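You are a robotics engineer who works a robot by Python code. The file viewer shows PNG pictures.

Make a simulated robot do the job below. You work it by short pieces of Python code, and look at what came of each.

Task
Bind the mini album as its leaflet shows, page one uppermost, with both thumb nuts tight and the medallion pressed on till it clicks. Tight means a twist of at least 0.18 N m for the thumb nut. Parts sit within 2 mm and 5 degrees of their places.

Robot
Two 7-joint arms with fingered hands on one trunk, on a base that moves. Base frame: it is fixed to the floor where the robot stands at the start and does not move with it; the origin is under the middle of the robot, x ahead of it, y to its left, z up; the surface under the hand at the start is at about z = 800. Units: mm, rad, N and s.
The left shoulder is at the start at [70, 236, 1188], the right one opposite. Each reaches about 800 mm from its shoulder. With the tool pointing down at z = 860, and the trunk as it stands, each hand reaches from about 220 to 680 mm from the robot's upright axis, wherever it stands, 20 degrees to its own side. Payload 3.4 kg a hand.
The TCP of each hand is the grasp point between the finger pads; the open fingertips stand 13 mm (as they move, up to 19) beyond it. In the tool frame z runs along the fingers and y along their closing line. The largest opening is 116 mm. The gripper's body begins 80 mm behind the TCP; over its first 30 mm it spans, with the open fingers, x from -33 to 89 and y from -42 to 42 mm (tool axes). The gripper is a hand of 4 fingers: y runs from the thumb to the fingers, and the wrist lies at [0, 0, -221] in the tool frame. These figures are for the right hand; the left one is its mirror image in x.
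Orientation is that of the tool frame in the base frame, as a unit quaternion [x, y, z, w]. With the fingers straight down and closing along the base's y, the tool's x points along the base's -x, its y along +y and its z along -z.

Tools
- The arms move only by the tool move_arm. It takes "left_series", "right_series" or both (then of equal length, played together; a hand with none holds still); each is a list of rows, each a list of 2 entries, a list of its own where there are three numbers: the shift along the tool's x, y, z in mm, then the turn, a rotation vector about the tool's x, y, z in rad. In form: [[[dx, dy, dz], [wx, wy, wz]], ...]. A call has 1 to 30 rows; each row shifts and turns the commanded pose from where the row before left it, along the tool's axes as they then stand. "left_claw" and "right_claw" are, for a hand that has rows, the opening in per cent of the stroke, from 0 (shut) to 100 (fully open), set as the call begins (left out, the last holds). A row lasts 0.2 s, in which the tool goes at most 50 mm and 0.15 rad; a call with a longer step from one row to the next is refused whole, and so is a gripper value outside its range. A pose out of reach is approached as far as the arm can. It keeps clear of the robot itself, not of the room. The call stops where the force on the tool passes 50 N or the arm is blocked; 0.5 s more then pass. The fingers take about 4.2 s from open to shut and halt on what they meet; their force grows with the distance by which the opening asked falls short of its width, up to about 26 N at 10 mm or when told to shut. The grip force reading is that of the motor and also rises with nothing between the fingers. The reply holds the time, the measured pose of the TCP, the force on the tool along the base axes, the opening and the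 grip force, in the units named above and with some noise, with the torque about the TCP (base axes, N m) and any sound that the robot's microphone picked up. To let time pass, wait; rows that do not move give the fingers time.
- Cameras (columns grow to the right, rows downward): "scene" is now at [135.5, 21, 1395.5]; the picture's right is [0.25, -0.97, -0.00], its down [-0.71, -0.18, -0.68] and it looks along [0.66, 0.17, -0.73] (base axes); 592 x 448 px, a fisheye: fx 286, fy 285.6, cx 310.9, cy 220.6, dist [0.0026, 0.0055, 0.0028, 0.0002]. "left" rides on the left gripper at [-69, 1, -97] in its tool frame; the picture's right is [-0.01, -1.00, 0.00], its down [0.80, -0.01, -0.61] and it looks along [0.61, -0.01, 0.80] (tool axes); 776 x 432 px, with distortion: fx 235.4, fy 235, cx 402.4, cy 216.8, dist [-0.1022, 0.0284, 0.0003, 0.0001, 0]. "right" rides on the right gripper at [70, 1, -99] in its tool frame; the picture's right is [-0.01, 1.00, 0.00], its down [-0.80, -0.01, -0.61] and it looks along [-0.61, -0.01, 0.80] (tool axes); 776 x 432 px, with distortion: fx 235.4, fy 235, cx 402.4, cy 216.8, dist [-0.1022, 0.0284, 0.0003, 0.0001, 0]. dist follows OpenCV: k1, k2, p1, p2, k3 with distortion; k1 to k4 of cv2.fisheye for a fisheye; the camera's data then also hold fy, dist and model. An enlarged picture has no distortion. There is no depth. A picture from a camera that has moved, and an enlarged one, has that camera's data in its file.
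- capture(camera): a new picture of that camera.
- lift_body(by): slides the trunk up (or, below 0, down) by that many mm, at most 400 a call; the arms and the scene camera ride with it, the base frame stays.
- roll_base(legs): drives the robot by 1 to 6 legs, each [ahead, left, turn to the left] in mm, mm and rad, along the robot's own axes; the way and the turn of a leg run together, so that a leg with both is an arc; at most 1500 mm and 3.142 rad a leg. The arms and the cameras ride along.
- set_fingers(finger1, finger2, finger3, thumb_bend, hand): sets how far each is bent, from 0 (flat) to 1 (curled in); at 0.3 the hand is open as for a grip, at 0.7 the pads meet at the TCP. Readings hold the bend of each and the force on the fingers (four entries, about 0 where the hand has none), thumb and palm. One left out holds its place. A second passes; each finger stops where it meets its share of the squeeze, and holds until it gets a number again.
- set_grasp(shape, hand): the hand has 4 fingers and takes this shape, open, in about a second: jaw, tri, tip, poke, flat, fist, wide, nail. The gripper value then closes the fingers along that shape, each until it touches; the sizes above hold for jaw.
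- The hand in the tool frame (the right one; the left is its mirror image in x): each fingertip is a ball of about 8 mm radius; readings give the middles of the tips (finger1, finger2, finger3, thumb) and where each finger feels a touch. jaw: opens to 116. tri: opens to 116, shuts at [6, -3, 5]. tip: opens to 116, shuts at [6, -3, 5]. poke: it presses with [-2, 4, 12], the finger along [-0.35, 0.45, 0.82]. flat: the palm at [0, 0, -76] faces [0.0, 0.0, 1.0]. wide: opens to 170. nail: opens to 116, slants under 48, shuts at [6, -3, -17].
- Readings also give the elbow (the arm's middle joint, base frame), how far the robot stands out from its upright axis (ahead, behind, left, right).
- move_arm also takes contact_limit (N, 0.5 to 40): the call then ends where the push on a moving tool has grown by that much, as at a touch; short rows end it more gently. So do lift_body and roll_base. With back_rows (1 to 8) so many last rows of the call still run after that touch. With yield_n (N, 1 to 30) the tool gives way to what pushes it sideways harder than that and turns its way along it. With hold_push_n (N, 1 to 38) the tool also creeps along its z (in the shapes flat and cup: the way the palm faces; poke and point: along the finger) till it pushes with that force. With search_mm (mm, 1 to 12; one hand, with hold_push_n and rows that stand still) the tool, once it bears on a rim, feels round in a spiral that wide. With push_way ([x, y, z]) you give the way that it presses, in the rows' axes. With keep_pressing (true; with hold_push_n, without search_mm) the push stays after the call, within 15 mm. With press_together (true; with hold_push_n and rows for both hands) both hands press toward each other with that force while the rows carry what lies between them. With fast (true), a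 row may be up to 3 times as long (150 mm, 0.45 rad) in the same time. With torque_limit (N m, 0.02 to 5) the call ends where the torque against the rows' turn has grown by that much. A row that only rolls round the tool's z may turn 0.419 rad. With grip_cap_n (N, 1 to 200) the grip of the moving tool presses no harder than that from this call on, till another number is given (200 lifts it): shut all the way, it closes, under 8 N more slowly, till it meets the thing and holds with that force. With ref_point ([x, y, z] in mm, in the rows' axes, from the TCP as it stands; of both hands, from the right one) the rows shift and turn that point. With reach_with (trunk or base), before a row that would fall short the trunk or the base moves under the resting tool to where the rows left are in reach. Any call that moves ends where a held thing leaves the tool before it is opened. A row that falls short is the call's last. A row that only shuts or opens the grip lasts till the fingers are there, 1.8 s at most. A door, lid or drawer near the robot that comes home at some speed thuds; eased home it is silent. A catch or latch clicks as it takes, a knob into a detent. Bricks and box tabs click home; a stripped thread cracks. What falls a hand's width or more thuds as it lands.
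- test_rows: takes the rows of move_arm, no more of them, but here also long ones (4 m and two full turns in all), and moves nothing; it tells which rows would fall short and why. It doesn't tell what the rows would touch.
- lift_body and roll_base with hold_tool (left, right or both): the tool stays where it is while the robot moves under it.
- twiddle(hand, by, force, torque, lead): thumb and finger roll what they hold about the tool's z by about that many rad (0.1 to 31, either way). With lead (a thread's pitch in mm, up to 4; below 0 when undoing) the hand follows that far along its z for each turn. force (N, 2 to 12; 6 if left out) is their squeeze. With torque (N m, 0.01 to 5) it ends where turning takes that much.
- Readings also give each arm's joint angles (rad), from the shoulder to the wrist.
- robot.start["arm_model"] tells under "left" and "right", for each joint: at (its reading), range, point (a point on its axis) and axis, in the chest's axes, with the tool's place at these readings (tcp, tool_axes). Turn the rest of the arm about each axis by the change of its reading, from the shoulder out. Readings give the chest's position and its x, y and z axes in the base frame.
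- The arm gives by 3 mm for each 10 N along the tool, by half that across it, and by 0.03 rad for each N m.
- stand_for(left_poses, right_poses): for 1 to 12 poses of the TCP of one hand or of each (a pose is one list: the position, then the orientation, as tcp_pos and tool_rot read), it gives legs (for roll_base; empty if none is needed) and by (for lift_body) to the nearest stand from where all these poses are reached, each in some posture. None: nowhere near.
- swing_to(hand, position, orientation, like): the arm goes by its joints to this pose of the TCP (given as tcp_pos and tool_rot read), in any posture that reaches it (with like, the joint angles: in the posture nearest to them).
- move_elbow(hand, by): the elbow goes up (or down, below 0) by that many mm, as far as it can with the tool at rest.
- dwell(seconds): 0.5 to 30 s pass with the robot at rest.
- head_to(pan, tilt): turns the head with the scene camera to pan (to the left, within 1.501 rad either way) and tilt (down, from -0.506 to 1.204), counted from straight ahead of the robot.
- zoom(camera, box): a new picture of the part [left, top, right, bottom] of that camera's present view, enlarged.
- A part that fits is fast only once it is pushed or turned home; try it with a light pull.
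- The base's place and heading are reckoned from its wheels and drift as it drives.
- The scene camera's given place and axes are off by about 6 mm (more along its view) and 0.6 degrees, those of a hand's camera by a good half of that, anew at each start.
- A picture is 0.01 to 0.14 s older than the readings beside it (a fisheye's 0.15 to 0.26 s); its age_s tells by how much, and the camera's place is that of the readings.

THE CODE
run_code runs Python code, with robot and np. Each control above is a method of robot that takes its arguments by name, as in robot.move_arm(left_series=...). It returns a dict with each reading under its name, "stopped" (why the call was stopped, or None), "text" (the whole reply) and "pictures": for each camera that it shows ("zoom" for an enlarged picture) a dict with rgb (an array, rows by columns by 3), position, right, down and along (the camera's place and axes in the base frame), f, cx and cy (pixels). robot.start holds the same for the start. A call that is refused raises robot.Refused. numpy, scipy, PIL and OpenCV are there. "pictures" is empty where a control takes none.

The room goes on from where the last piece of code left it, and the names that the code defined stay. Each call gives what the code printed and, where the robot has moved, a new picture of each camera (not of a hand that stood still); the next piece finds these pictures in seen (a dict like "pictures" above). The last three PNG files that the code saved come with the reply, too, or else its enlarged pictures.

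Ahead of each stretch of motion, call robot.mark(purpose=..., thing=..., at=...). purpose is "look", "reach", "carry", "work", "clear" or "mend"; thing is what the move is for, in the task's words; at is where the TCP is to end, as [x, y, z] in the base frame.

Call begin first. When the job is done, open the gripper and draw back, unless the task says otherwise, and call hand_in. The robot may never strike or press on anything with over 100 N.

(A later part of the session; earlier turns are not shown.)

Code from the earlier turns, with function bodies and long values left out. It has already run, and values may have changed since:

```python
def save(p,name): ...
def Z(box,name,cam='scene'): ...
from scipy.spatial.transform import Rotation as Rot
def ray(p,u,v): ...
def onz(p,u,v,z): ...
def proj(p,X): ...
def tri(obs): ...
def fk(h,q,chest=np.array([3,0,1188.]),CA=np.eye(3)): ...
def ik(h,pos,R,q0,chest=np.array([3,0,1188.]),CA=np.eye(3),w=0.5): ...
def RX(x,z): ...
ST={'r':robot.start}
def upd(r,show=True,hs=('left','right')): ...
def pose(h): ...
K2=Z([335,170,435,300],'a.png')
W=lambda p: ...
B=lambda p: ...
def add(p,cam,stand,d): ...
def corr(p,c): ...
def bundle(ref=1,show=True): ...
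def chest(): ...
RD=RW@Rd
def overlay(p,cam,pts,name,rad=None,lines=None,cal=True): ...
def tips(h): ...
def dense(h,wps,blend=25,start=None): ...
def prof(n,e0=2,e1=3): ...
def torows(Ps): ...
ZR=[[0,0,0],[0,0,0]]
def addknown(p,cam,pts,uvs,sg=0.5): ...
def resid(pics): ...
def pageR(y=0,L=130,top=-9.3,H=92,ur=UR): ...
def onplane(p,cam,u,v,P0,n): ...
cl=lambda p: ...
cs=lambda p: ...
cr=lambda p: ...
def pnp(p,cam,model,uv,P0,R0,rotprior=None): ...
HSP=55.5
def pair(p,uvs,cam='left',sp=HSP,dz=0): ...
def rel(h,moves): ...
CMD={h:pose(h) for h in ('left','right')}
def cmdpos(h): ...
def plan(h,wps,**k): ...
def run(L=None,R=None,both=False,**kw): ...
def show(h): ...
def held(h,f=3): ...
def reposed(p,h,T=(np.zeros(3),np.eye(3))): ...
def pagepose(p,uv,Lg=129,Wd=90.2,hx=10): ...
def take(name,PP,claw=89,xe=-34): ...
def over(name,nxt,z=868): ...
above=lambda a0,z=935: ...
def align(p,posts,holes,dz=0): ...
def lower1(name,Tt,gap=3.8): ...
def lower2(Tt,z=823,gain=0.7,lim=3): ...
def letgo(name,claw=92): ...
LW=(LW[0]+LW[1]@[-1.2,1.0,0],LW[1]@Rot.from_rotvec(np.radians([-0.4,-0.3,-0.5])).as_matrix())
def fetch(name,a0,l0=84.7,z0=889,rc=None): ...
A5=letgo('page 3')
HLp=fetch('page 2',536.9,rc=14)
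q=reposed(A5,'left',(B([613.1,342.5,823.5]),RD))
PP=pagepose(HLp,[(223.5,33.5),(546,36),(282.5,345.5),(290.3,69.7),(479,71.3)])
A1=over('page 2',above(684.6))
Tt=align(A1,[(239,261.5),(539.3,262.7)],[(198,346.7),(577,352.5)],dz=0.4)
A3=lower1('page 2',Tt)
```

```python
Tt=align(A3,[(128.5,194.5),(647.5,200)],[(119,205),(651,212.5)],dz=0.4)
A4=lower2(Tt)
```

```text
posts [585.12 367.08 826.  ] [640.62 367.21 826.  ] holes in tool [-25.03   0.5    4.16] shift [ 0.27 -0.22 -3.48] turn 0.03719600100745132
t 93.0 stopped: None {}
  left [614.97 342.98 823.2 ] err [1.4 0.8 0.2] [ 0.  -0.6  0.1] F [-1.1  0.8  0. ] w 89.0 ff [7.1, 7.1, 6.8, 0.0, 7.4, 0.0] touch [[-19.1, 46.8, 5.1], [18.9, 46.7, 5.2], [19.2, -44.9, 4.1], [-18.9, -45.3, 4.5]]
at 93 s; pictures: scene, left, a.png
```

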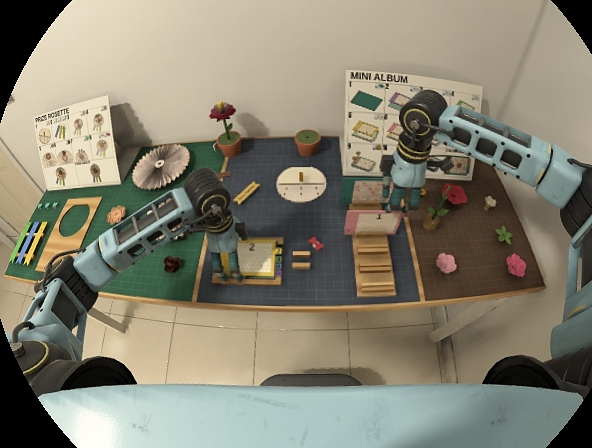

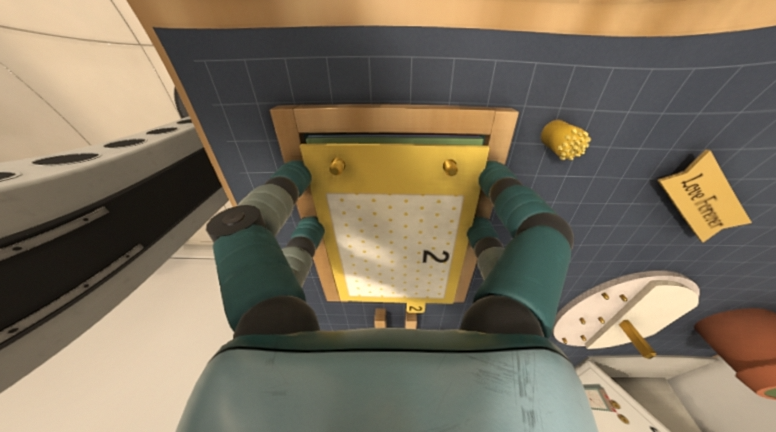

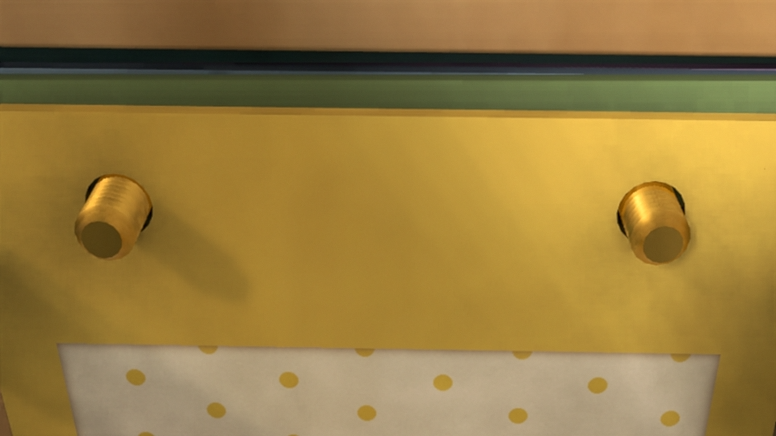

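```python
A5=letgo('page 2')
HLp=fetch('page 1',684.2,rc=14)
```

```text
t 94.0 stopped: None {}
  left [614.87 342.96 823.2 ] err [1.3 0.8 0.2] [ 0.  -0.6  0.1] F [-0.2  0.  -0.1] w 108.6 ff [0.1, 0.0, 0.0, 0.0, 0.0, 0.0] touch None
t 97.2 stopped: None {}
  left [ 629.52  225.83 1003.1 ] err [ 0.5 -0.2 -0.9] [-0.5 -0.1  0.3] F [-0.4 -0.2  0.2] w 115.9 ff [0.0, 0.0, 0.0, 0.1, 0.0, 0.0] touch None
  right [684.39 -16.8  889.2 ] err [ 0.2 -1.5  0.2] [ 0.  -0.   0.2] F [ 0.2  0.  -0.6] w 16.1 ff [0.1, 0.1, 0.0, 0.0, 0.0, 0.1] touch None
t 98.4 stopped: None {}
  right [684.41 -16.9  889.1 ] err [ 0.2 -1.6  0.1] [ 0.  -0.   0.2] F [-0.3 -0.1  0.3] w 0.0 ff [10.1, 10.9, 10.8, 0.1, 10.0, 0.1] touch [[18.7, 1.4, 3.2], [-19.1, 1.7, 2.8], [-19.0, -0.3, 3.8], [19.1, -0.7, 4.8]]
t 101.8 stopped: None {}
  right [ 617.66  140.66 1006.  ] err [1.6 0.1 0.7] [ 0.1 -0.2 -0.1] F [-0.5 -0.  -0.6] w 0.0 ff [10.4, 11.5, 11.7, 0.0, 10.4, 0.0] touch [[19.8, 1.6, 5.0], [-18.3, 2.0, 3.7], [-18.6, -0.1, 5.2], [18.5, -1.4, 3.8]]
at 102 s; pictures: scene, right, left, b.png, a.png
```

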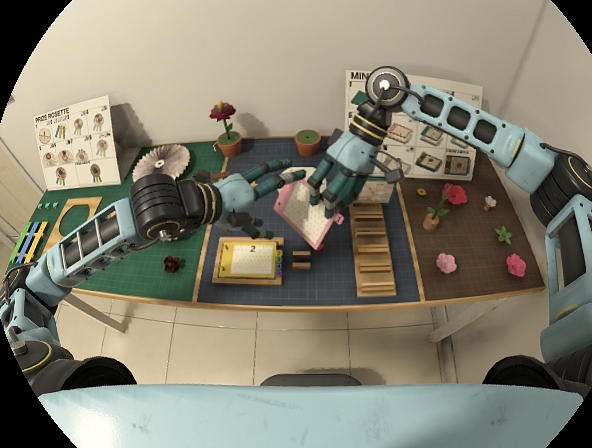

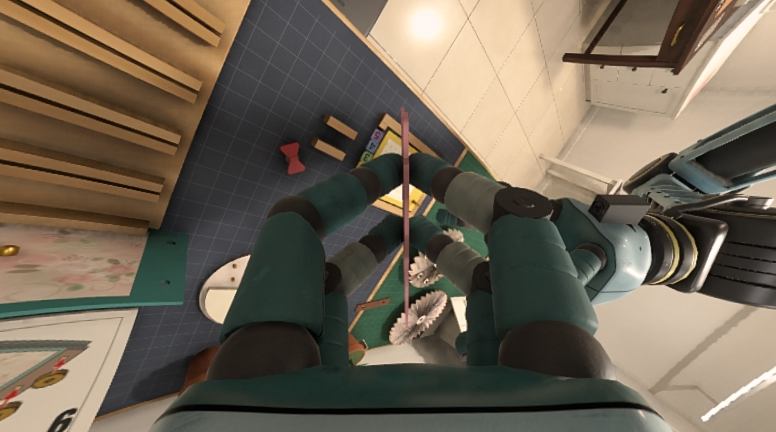

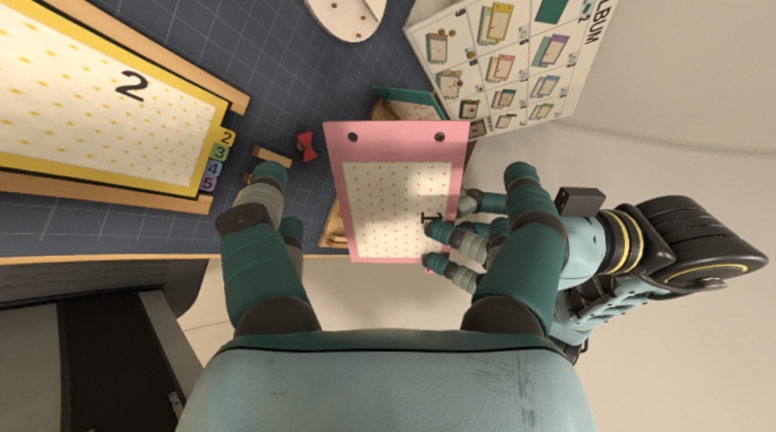

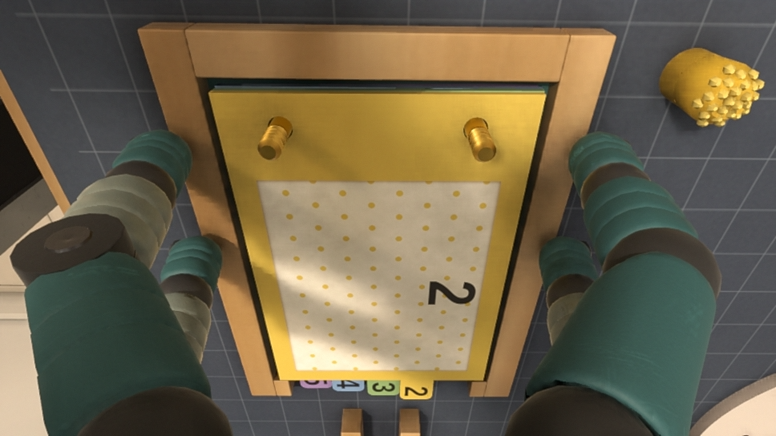

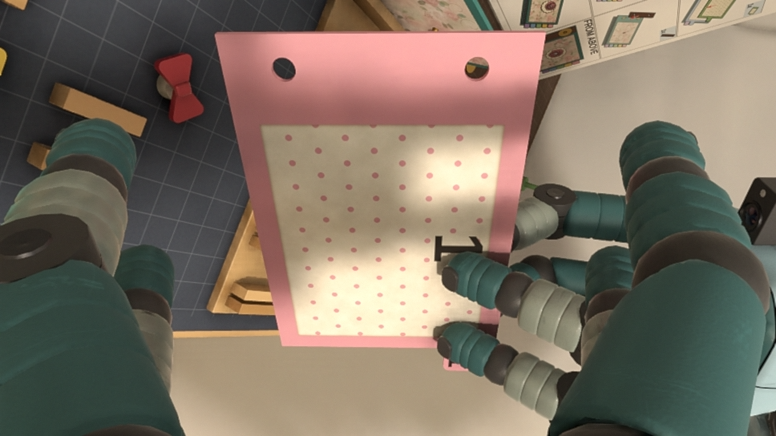

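```python
lf=W(onz(cs(K2),200,38,798)); print('leaflet foot',lf); assert lf[0]>850
PP=pagepose(HLp,[(215,33),(545,32.5),(281.5,346),(284,68.7),(477,68.3)])
assert abs(PP[0][2]-46)<4
take('page 1',PP)
A1=over('page 1',[(B([778,-17,995]),RD),(B([778,-17,941]),RD)])
```

```text
leaflet foot [891.2    0.54 798.  ]
[-36.2    0.31  43.69] [ 0.64 -1.05 -0.68] [ 0.48 -0.16 -0.33 -0.55 -0.26 -0.04 -0.52  0.38  0.53  0.39  0.37 -0.61
 -0.4 ]
t 103.4 stopped: None {}
  left [654.07 201.44 979.9 ] err [ 1.9 -0.3 -0.3] [-0.4  0.5  0.4] F [-0.2 -0.1  0.2] w 104.3 ff [0.1, 0.1, 0.0, 0.1, 0.0, 0.0] touch None
t 104.8 stopped: None {}
  left [654.33 201.18 979.7 ] err [ 2.2 -0.6 -0.5] [-0.4  0.4  0.3] F [ 0.6 -0.4  0.2] w 88.2 ff [6.5, 6.5, 7.3, 0.0, 6.7, 0.0] touch [[-18.6, 46.7, 3.9], [19.7, 46.4, 4.5], [18.9, -46.9, 2.8], [-18.6, -44.9, 2.8]]
  right [ 617.75  141.19 1006.1 ] err [1.7 0.6 0.8] [ 0.1 -0.3  0.2] F [-0.1  0.5 -0.2] w 0.0 ff [9.7, 11.8, 11.4, 0.1, 9.8, 0.0] touch [[19.4, 1.4, 4.8], [-19.5, 2.9, 4.4], [-18.7, 0.4, 4.7], [19.1, -0.9, 3.8]]
t 106.0 stopped: None {}
  right [ 617.91  140.91 1006.4 ] err [1.8 0.3 1.1] [ 0.  -0.5  0.2] F [ 0.   0.3 -0.3] w 24.2 ff [0.0, 0.1, 0.0, 0.0, 0.0, 0.1] touch None
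t 109.7 stopped: None {}
  left [615.09 341.88 867.6 ] err [ 1.1 -0.4 -0.4] [ 0.1 -0.3 -0.1] F [ 0.4 -0.2 -1.3] w 87.9 ff [6.8, 6.9, 7.3, 0.0, 6.5, 0.1] touch [[-19.0, 47.2, 4.1], [19.2, 45.7, 4.4], [18.9, -46.9, 3.2], [-19.0, -44.9, 3.2]]
  right [777.9  -18.49 942.1 ] err [-0.1 -1.5  1.1] [0.  0.  0.4] F [-0.3  0.5  0.7] w 24.3 ff [0.0, 0.1, 0.0, 0.1, 0.0, 0.1] touch None
at 110 s; pictures: scene, right, left, a.png
```

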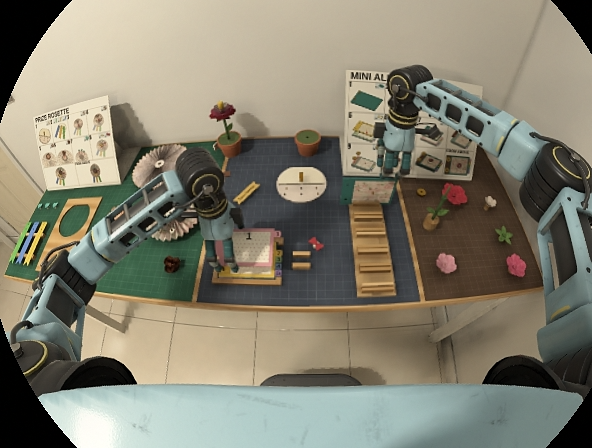

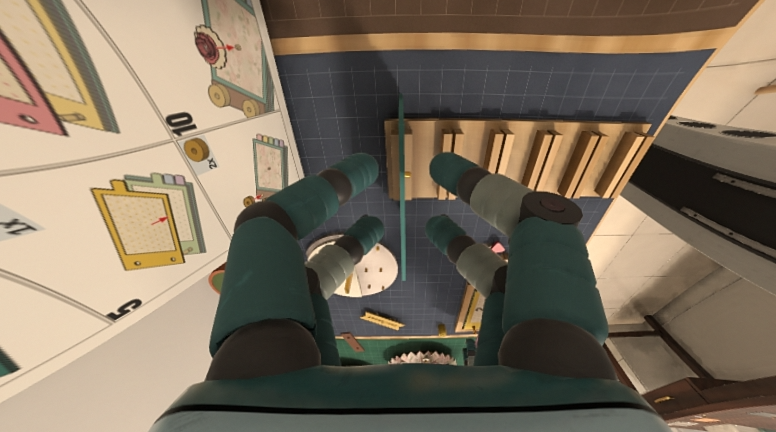

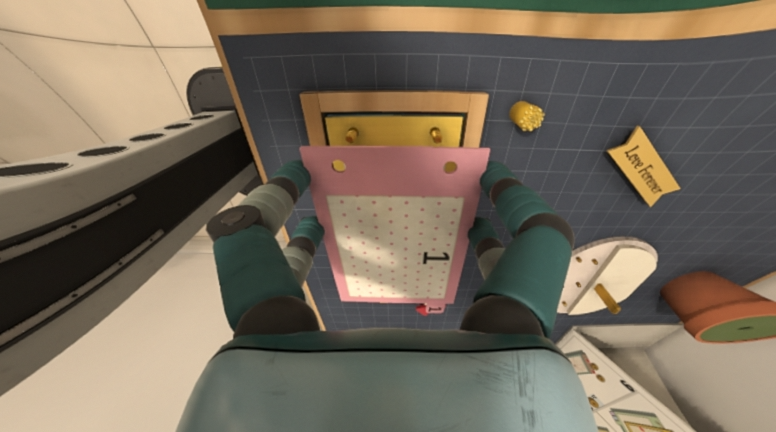

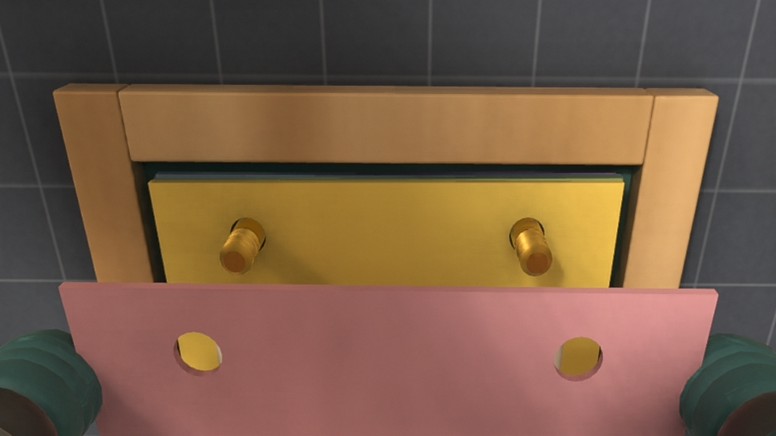

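```python
Tt=align(A1,[(234.3,262),(537,263.5)],[(198,353.5),(578.7,358.5)],dz=0.6)
A3=lower1('page 1',Tt)
```

```text
posts [584.58 367.71 826.73] [640.08 367.79 826.73] holes in tool [-24.46   0.36   3.27] shift [ -1.31   0.99 -38.  ] turn 0.2765294041105194
t 111.0 stopped: None {}
  left [614.73 343.14 833.1 ] err [ 1.9 -0.2 -0.7] [-0.  -0.3  0.2] F [0.  0.  0.1] w 87.9 ff [6.9, 6.8, 7.2, 0.0, 6.4, 0.0] touch [[-18.7, 47.0, 4.9], [18.9, 46.5, 3.9], [19.5, -45.9, 2.9], [-18.9, -45.5, 2.5]]
at 111 s; pictures: scene, left, a.png
```

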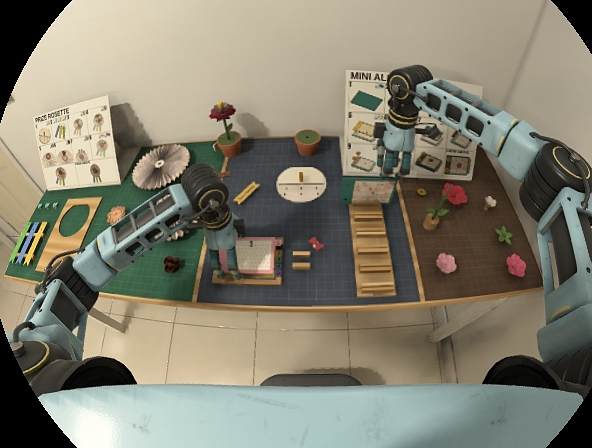

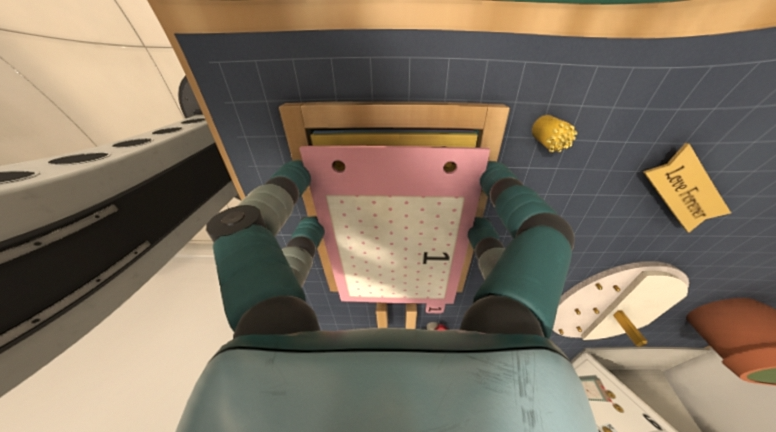

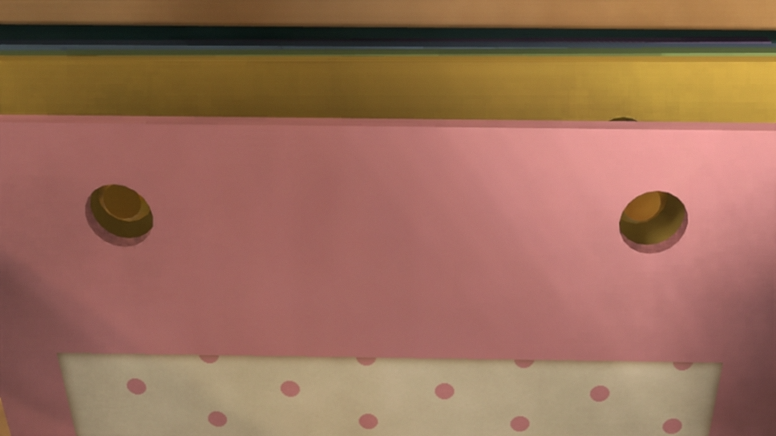

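```python
Tt=align(A3,[(122,202),(642,205)],[(119.3,215),(653.3,221.7)],dz=0.6)
A4=lower2(Tt)
```

```text
posts [584.12 367.59 826.67] [639.62 367.64 826.67] holes in tool [-24.4    0.32   3.24] shift [-0.51 -0.08 -3.88] turn 0.13830247474027632
t 112.7 stopped: None {}
  left [614.47 340.94 822.2 ] err [ 2.  -2.3 -0.8] [-0.  -0.3  0.3] F [-0.2 -0.  -0.3] w 87.9 ff [6.8, 6.8, 7.3, 0.1, 6.5, 0.0] touch [[-18.8, 46.9, 4.0], [18.6, 46.7, 3.9], [18.5, -46.0, 3.1], [-19.3, -45.1, 3.3]]
at 113 s; pictures: scene, left, a.png
```

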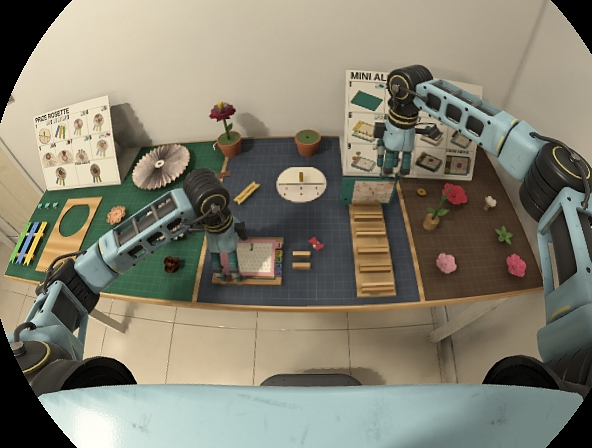

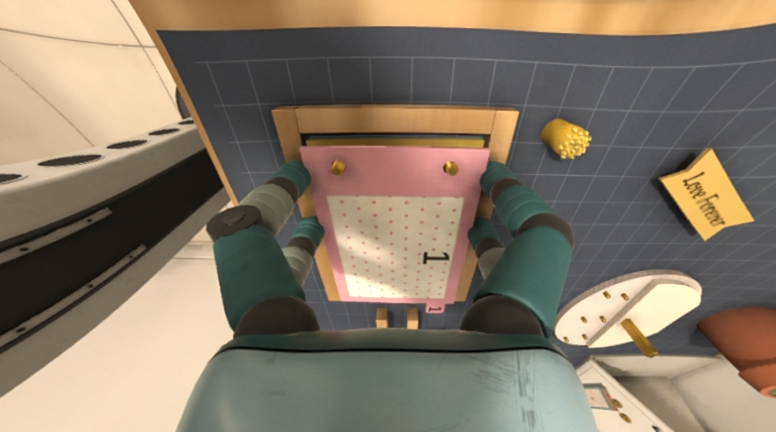

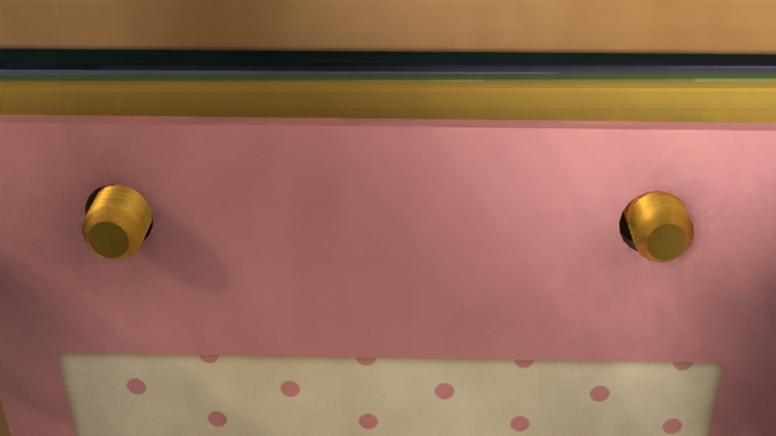

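```python
A5=letgo('page 1')
LW=(LW[0]+LW[1]@[-2,3,0],LW[1])
HLp=fetch('front cover',778.5,l0=83,z0=895,rc=15)
```

```text
t 113.6 stopped: None {}
  left [614.35 341.02 822.2 ] err [ 1.9 -2.2 -0.8] [ 0.1 -0.3  0.3] F [-0.2 -0.  -0.1] w 107.6 ff [0.0, 0.0, 0.0, 0.0, 0.1, 0.1] touch None
t 116.8 stopped: None {}
  left [ 631.43  228.46 1001.1 ] err [ 2.  -0.2 -0.5] [-0.3 -0.4  0.2] F [ 0.4 -0.2  0.6] w 115.8 ff [0.0, 0.1, 0.0, 0.0, 0.0, 0.0] touch None
  right [780.18 -20.17 897.1 ] err [ 1.7 -3.2  2.1] [ 0.  -0.   0.4] F [ 0.5  0.3 -0.6] w 16.8 ff [0.0, 0.1, 0.0, 0.0, 0.0, 0.0] touch None
t 118.0 stopped: None {}
  right [780.28 -20.15 897.  ] err [ 1.8 -3.2  2. ] [ 0.  -0.   0.4] F [0.2 0.3 0.1] w 0.0 ff [10.7, 9.9, 10.5, 0.0, 10.0, 0.0] touch [[17.4, 2.0, 3.4], [-19.1, 2.8, 3.9], [-18.2, -0.9, 5.3], [19.4, -1.3, 3.9]]
t 121.4 stopped: None {}
  right [ 616.25  140.57 1007.5 ] err [ 0.2 -0.   2.2] [-0.2 -0.1  0.2] F [-0.3 -0.2 -1. ] w 0.0 ff [10.4, 11.0, 11.5, 0.0, 10.1, 0.0] touch [[18.6, 2.3, 4.4], [-19.1, 1.4, 4.3], [-17.6, -1.2, 5.5], [19.4, -0.8, 4.4]]
at 121 s; pictures: scene, right, left, b.png, a.png
```

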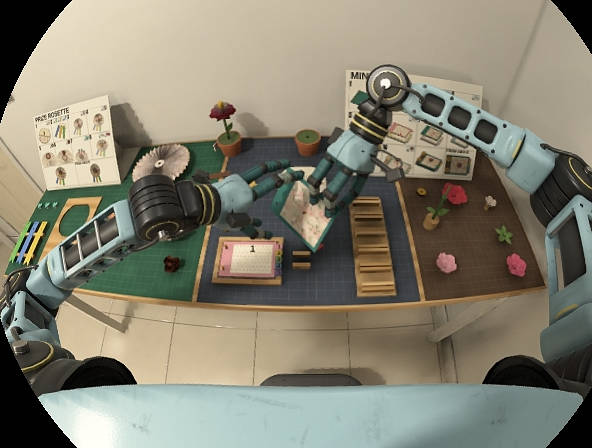

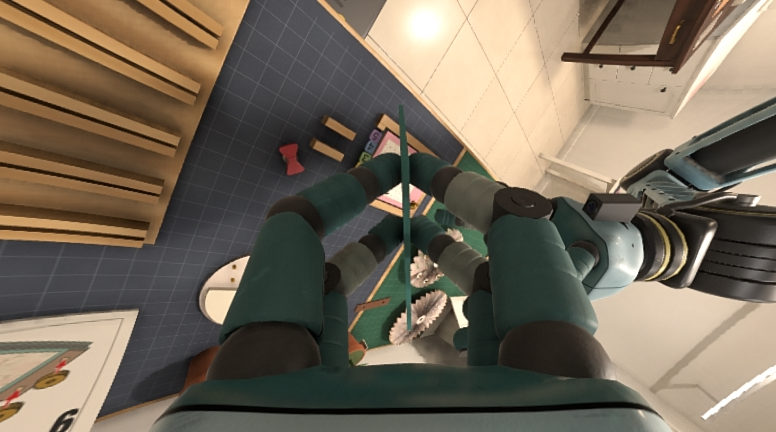

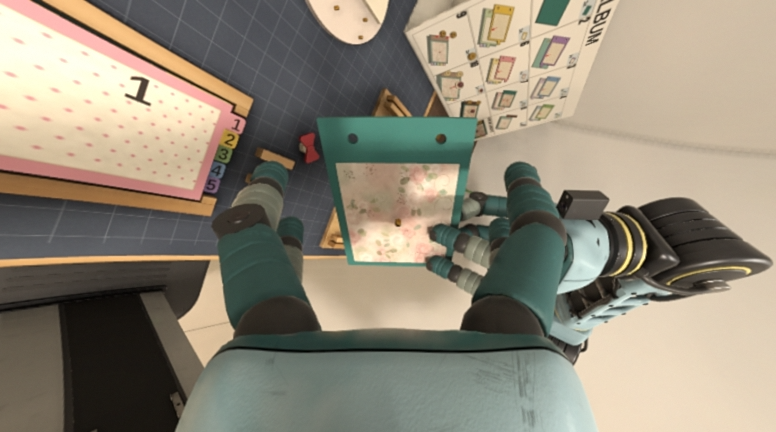

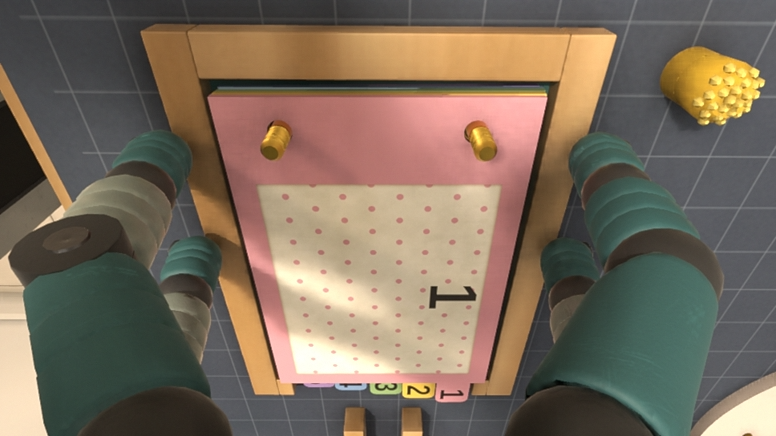

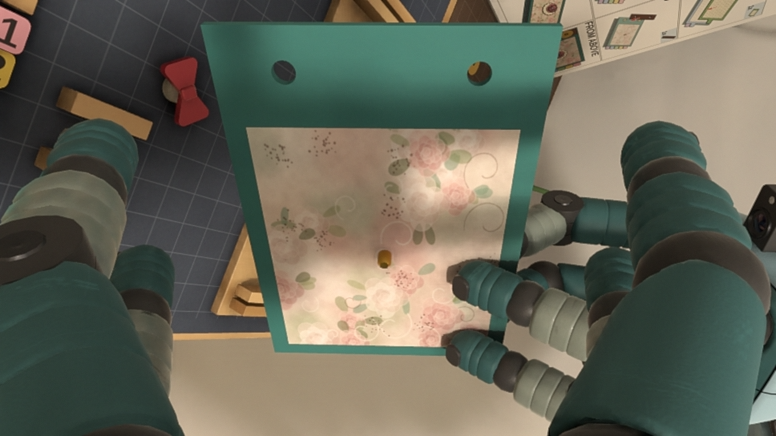

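```python
PP=pagepose(HLp,[(201,23.5),(562.5,25),(274.5,352),(284,72.5),(480,73.2)],Lg=135,Wd=96.2,hx=13)
assert abs(PP[0][2]-44)<4
take('front cover',PP,claw=94,xe=-37)
A1=over('front cover',[(B([700,-50,1010]),RD)],z=878)
```

```text
[-38.97  -0.22  40.9 ] [ 0.73 -1.77 -0.35] [ 0.18  0.18 -0.23  0.04 -0.09  0.12 -0.25 -0.24  0.37 -0.06  0.42 -1.03
 -0.2 ]
t 122.8 stopped: None {}
  left [652.52 207.04 978.3 ] err [ 1.3  1.4 -1.2] [-0.5  0.1  0.3] F [-0.3  0.1  0.9] w 110.7 ff [0.9, 0.8, 1.6, 0.0, 0.1, 0.0] touch [[-18.1, 48.7, 11.0], [18.9, 49.6, 9.7], [18.6, -48.9, 6.2], None]
t 124.8 stopped: None {}
  left [653.27 205.36 981.  ] err [ 2.1 -0.3  1.5] [-0.1  0.   0. ] F [ 0.8 -0.8  1.9] w 60.6 ff [0.6, 0.0, 5.9, 0.0, 0.8, 0.0] touch [[-14.3, 36.4, 14.1], None, [19.3, -36.4, 6.5], [-17.9, -31.3, 6.1]]
  right [ 615.25  139.45 1004.7 ] err [-0.8 -1.2 -0.6] [0.  0.6 0. ] F [-0.8  0.8 -2.1] w 0.0 ff [11.5, 9.8, 8.5, 0.0, 11.8, 0.0] touch [[18.6, 2.4, 4.1], [-19.4, 1.9, 4.7], [-19.0, -0.3, 5.0], [18.8, -1.1, 4.8]]
Traceback (most recent call last):
  File "code55", line 3, in <module>
    take('front cover',PP,claw=94,xe=-37)
    ~~~~^^^^^^^^^^^^^^^^^^^^^^^^^^^^^^^^^
  File "code38", line 6, in take
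    r=run([ZR]*2,None,left_claw=0,grip_cap_n=8,both=True); assert held('left')
                                                                  ~~~~^^^^^^^^
AssertionError
at 125 s; pictures: scene, left
```

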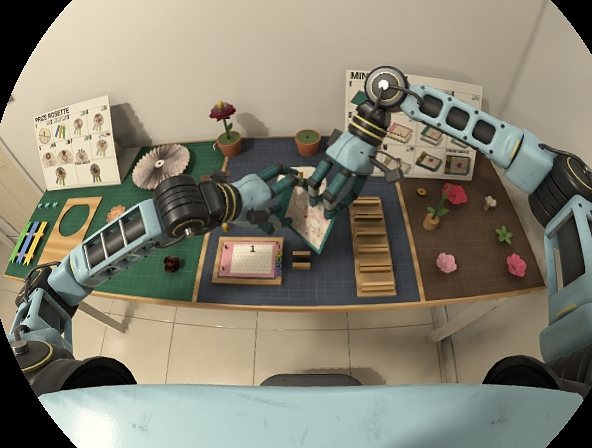

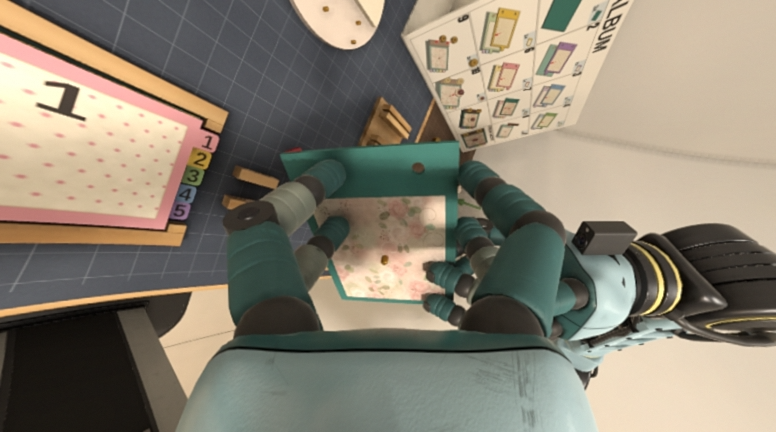

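```python
print(ST['r']['text'])
a=Z([250,110,560,330],'a.png','left'); b=Z([300,70,620,360],'b.png','right'); c=Z([260,160,360,260],'c.png')
```

```text
time_s: 124.8
left_tcp_pos: [681.1, 71.0, 981.0]
left_tool_rot: [-0.224, 0.86, -0.443, 0.119]
left_force: [2.4, -2.5, 5.8]
left_mean force: [0.6, -0.95, 1.91]
left_torque: [0.01, 0.11, 0.11]
left_width: 60.6
left_finger_force: 8.1
left_shape: jaw
left_bend: [0.52, 0.51, 0.46, 0.48]
left_finger forces: [0.6, 0.0, 5.9, 0.0, 0.8, 0.0]
left_fingertips: [[-19.0, 34.5, 4.9], [18.7, 35.6, 4.6], [18.6, -43.1, 5.4], [-18.9, -38.9, 5.4]]
left_touch: [[-14.3, 36.4, 14.1], -, [19.3, -36.4, 6.5], [-17.9, -31.3, 6.1]]
left_joint angles: [0.679, 0.901, -0.929, 2.286, -2.356, 0.899, 0.368]
left_elbow: [501.1, 512.4, 1053.0]
right_tcp_pos: [630.7, 14.0, 1004.7]
right_tool_rot: [-0.236, 0.924, 0.29, -0.079]
right_force: [-2.7, 3.0, -4.9]
right_mean force: [-0.6, 0.92, -2.07]
right_torque: [-0.17, 0.22, 0.23]
right_width: 0.0
right_finger_force: 11.7
right_shape: jaw
right_bend: [0.71, 0.7, 0.71, 0.71]
right_finger forces: [11.5, 9.8, 8.5, 0.0, 11.8, 0.0]
right_fingertips: [[19.3, 7.1, 4.3], [-19.2, 7.6, 4.5], [-18.8, -5.9, 4.6], [19.0, -6.0, 3.8]]
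right_touch: [[18.6, 2.4, 4.1], [-19.4, 1.9, 4.7], [-19.0, -0.3, 5.0], [18.8, -1.1, 4.8]]
right_joint angles: [1.518, 0.565, -1.503, 1.545, -1.026, 1.452, 1.822]
right_elbow: [451.0, -285.0, 1176.3]
left joints allow a turn about the tool's z of: [4.538, -3.491]
trunk travel left (down, up): [-695.0, 245.0]
robot x, y, heading: [215.4, 125.7, -0.199]
stands out: [572.0, 263.0, 509.0, 424.0]
chest position: [218.9, 127.1, 1187.3]
chest axes: [[0.9799, -0.1997, -0.0028], [0.1997, 0.9799, -0.0003], [0.0028, -0.0003, 1.0]]
head pan, tilt: [0.0, 0.948]
at 125 s; pictures: a.png, b.png, c.png
```

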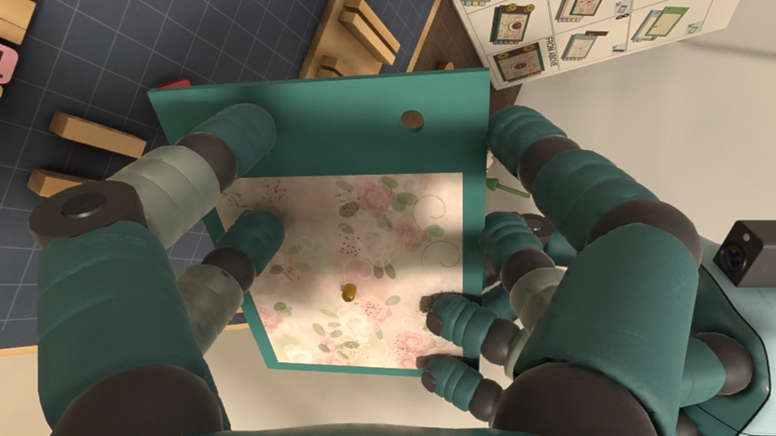

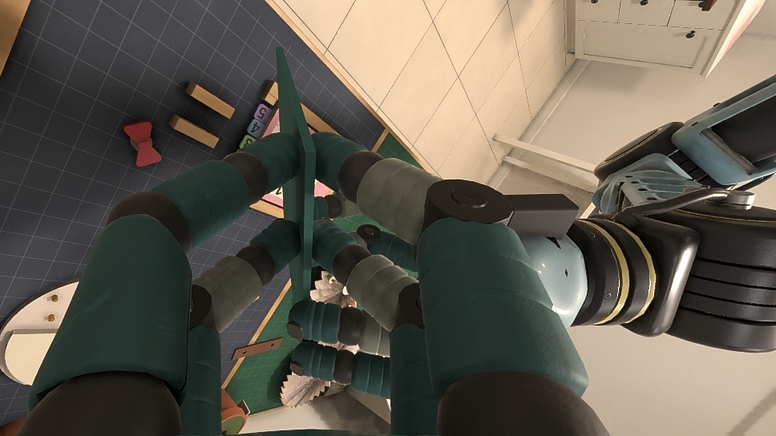

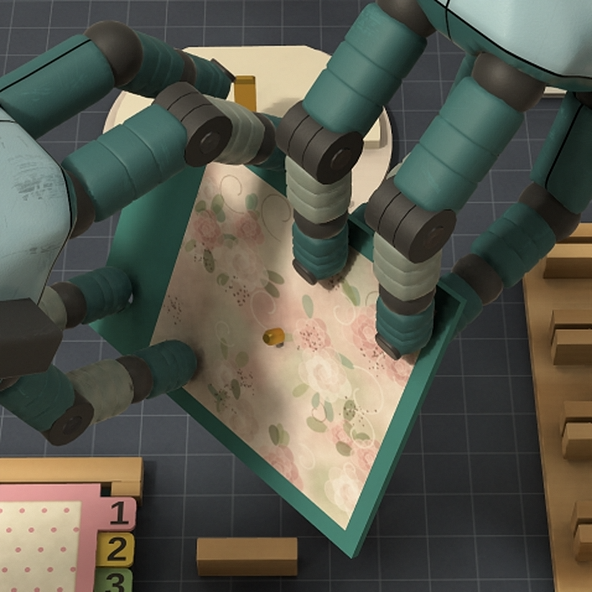

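```python
p,M=CMD['left']
robot.mark(purpose='mend',thing='front cover',at=(p+M@[0,6,-14]).tolist())
r=run([ZR]*2+[[[0,0,-3.5],[0,0,0]]]*4+[[[0,1.5,0],[0,0,0]]]*4+[ZR],None,left_claw=100,both=True)
HLp=Z([250,110,560,330],'a.png','left'); b=Z([300,70,620,360],'b.png','right')
```

```text
t 128.3 stopped: None {}
  left [643.96 216.01 981.5 ] err [ 2.5 -0.8 -1.2] [-0.1  0.   0. ] F [-0.1 -0.9  0.6] w 114.4 ff [0.0, 0.0, 0.1, 0.0, 0.0, 0.1] touch None
  right [ 616.76  140.07 1006.2 ] err [ 0.7 -0.5  0.9] [-0.  -0.1  0. ] F [0.1 0.3 0.1] w 0.0 ff [10.4, 11.8, 12.1, 0.0, 10.2, 0.0] touch [[17.8, 2.8, 4.5], [-19.3, 1.9, 4.8], [-18.1, -1.2, 4.7], [18.4, -0.5, 4.7]]
at 128 s; pictures: scene, left, a.png, b.png
```

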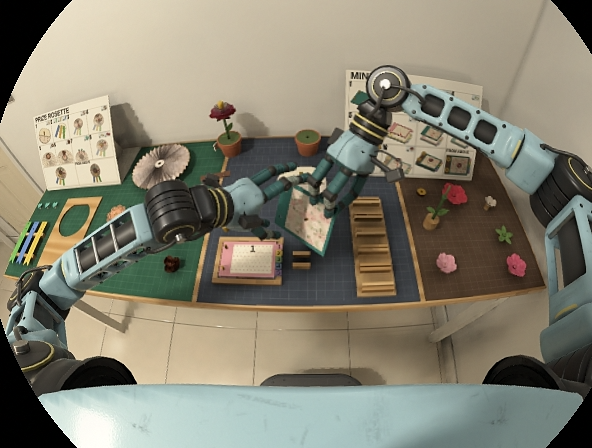

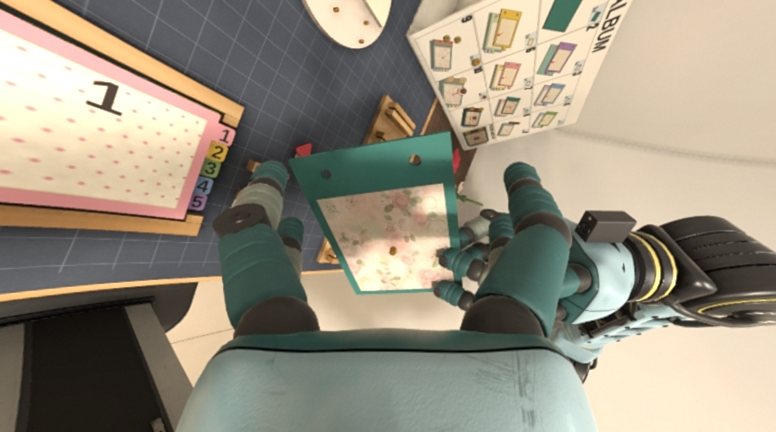

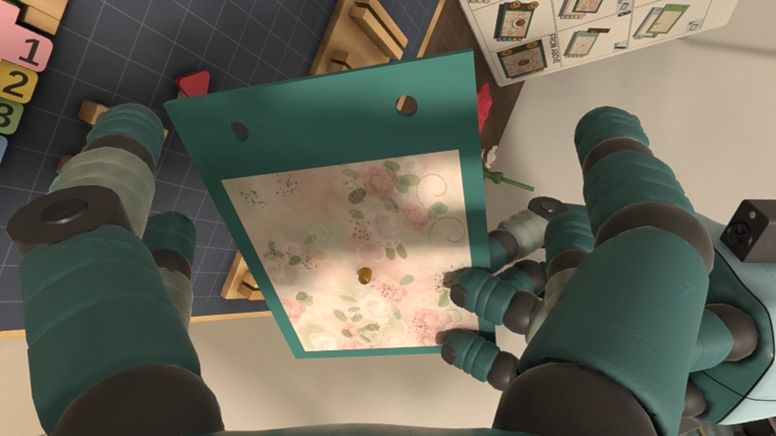

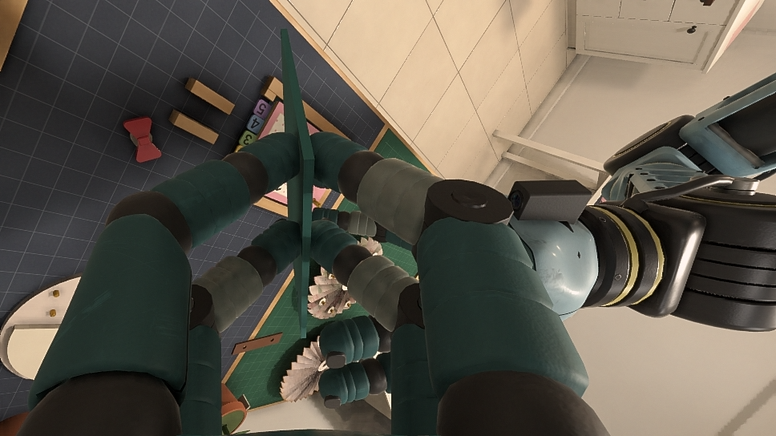

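```python
Lg,Wd,hx=135,96.2,13
P0,R0,e=pnp(reposed(HLp,'left'),'left',[[0,Wd/2,0],[0,-Wd/2,0],[Lg,Wd/2,0],[hx,HSP/2,0],[hx,-HSP/2,0]],[(162.5,104),(473,51),(296,358),(239.5,131.5),(406,105.3)],np.array([-35,0,25.]),np.eye(3))
print(P0,np.degrees(Rot.from_matrix(R0).as_rotvec()),e)
pl,Rl=pose('left')
for t in tips('right'): print(R0.T@(Rl.T@(t-pl)-P0))
print('corners',[P0+R0@c for c in ([0,48,0],[135,48,0],[0,-48,0],[135,-48,0])])
print('target',P0+R0@[37,0,-2.3])
Hs=Z([260,160,360,260],'c.png'); overlay(Hs,'scene',tips('left'),'c.png',8,[[pl+Rl@(P0+R0@c) for c in ([0,48,0],[135,48,0],[135,-48,0],[0,-48,0],[0,48,0])]])
```

```text
[-27.54  18.58  23.01] [  4.66   0.12 -11.66] [ 0.67 -0.05 -0.61 -0.36 -0.13 -0.14 -1.18  0.19  1.21  0.35]
[126.15 -33.61  -8.69]
[ 88.45 -41.41  -8.31]
[ 88.91 -40.18   5.13]
[125.69 -33.8    4.77]
corners [array([-17.85,  65.43,  26.87]), array([114.37,  38.2 ,  25.47]), array([-37.23, -28.27,  19.15]), array([ 94.98, -55.51,  17.75])]
target [ 8.71 11.3  20.34]
at 128 s; pictures: c.png
```

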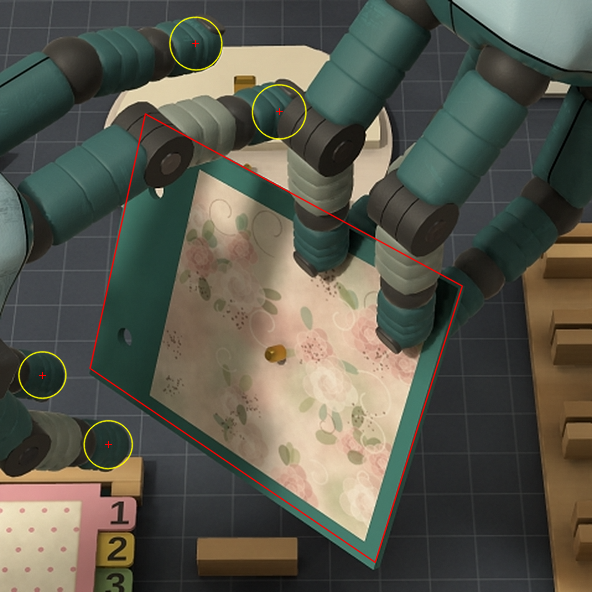

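```python
p,M=CMD['left']; T=(p+M@(P0+R0@[38,-0.1,-2.3]),M@R0)
robot.mark(purpose='mend',thing='front cover',at=T[0].tolist())
r=run(plan('left',[(T[0]-18*T[1][:,2],T[1]),T],step=14,blend=6),None,both=True)
HLp=Z([250,110,560,330],'a.png','left'); b=Z([340,150,500,350],'b.png','right')
```

```text
t 130.6 stopped: None {}
  left [642.42 201.01 961.2 ] err [ 1.5 -1.9 -0.7] [-0.1 -0.   0. ] F [ 0.2  0.1 -0.4] w 114.4 ff [0.1, 0.0, 0.0, 0.0, 0.1, 0.0] touch None
  right [ 616.76  140.07 1006.3 ] err [ 0.7 -0.5  1. ] [-0.  -0.1  0. ] F [-0.2 -0.1 -0.4] w 0.0 ff [10.1, 12.4, 12.8, 0.1, 10.0, 0.0] touch [[18.3, 2.8, 3.5], [-19.3, 1.6, 4.1], [-19.1, -0.8, 5.2], [18.7, -1.0, 4.4]]
at 131 s; pictures: scene, left, a.png, b.png
```

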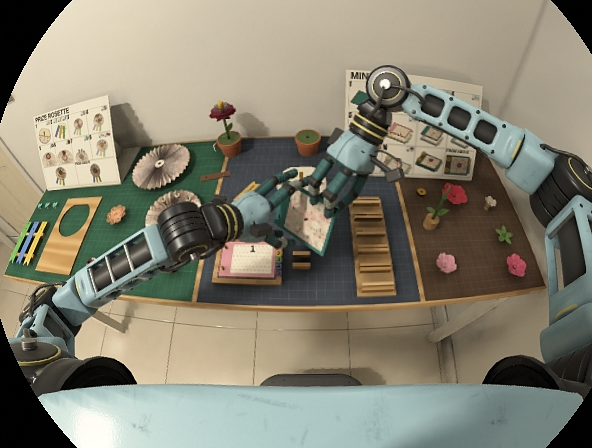

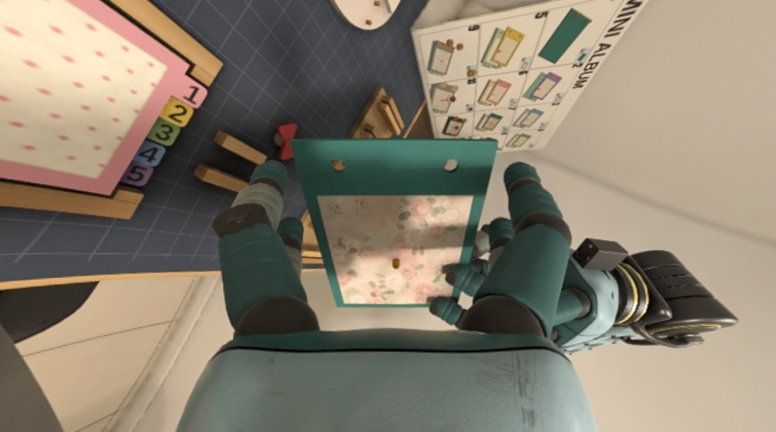

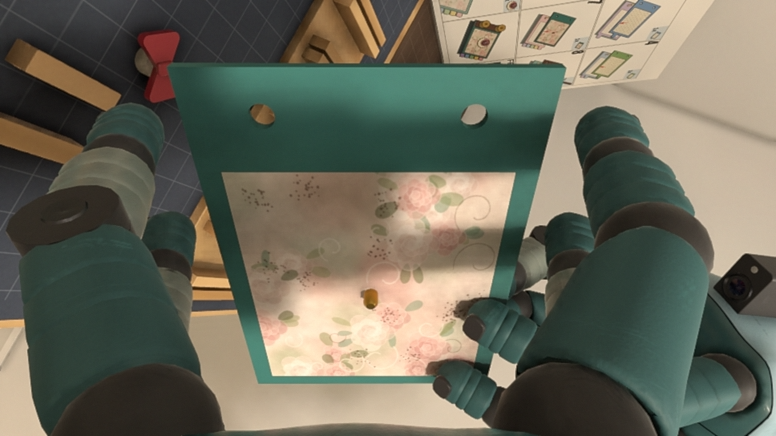

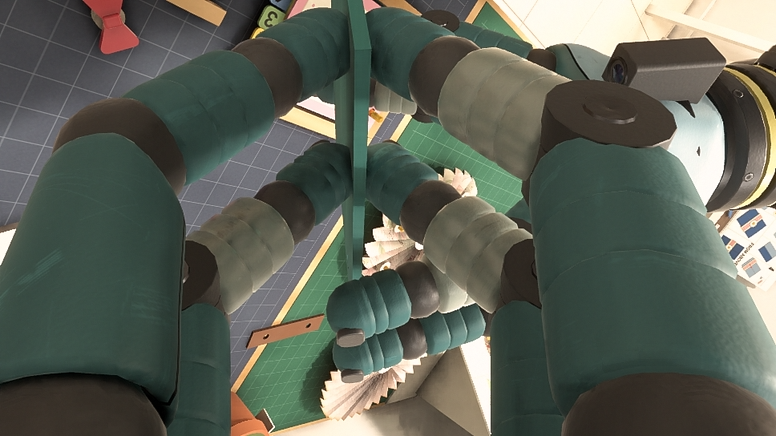

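```python
PP=pagepose(HLp,[(167.5,66.5),(565.5,67.5),(258,383.5),(262,114.5),(474,115.3)],Lg=135,Wd=96.2,hx=13)
assert abs(PP[0][2]-2.5)<1.8 and abs(PP[0][1])<1.5
r=run([ZR]*2,None,left_claw=0,grip_cap_n=8,both=True)
```

```text
[-38.63   0.01   1.94] [-0.82  0.29  0.13] [ 0.35 -1.19 -0.63 -0.75  0.17 -0.19 -0.59  1.35  0.78  0.86 -0.48  0.17
  0.08]
t 132.2 stopped: None {}
  left [642.68 201.26 961.  ] err [ 1.8 -1.6 -0.9] [-0.1 -0.1  0.2] F [0.1 0.1 0.3] w 91.5 ff [7.1, 7.4, 6.2, 0.0, 9.0, 0.0] touch [[-18.7, 50.5, 0.4], [18.0, 49.9, 1.3], [19.5, -48.6, 1.8], [-19.0, -47.7, 2.7]]
  right [ 616.66  140.05 1006.  ] err [ 0.6 -0.6  0.7] [-0.1  0.1  0.1] F [-0.1  0.3 -0.6] w 0.0 ff [10.1, 12.2, 12.0, 0.1, 10.4, 0.0] touch [[17.9, 2.3, 3.7], [-18.8, 2.0, 4.5], [-18.0, -0.4, 5.5], [18.9, -1.0, 3.9]]
at 132 s; pictures: scene, left
```

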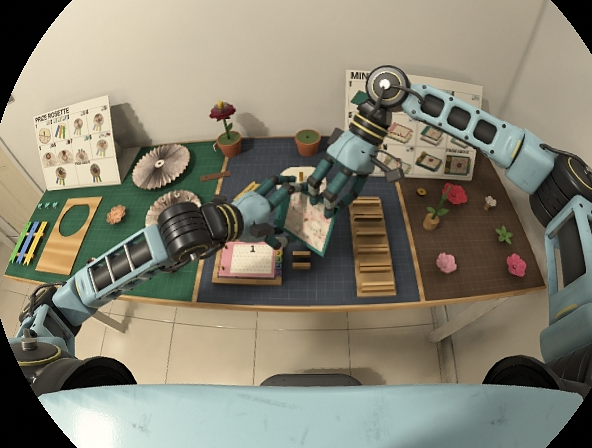

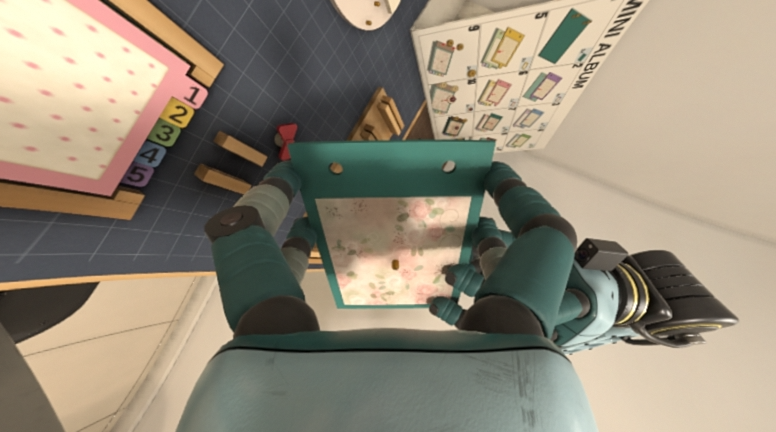

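```python
A1=over('front cover',[(B([700,-50,1010]),RD)],z=882)
```

```text
t 133.4 stopped: None {}
  right [ 616.76  140.07 1006.3 ] err [ 0.7 -0.5  1. ] [-0.2 -0.2  0. ] F [-0.1 -0.3 -0. ] w 24.0 ff [0.1, 0.0, 0.0, 0.0, 0.0, 0.0] touch None
t 137.0 stopped: None {}
  left [615.21 341.81 882.2 ] err [ 1.2 -0.5  0.2] [ 0.  -0.4  0.1] F [-0.8 -0.5  0.1] w 91.5 ff [7.4, 7.8, 6.2, 0.1, 8.9, 0.1] touch [[-18.6, 51.1, 1.3], [17.9, 49.7, 1.9], [18.7, -47.8, 2.0], [-18.4, -47.6, 2.5]]
  right [ 701.02  -52.4  1010.4 ] err [ 1.  -2.4  0.4] [ 0.1 -0.2  0.1] F [ 0.7 -0.5  0.1] w 23.9 ff [0.0, 0.0, 0.0, 0.0, 0.1, 0.1] touch None
at 137 s; pictures: scene, right, left, a.png
```

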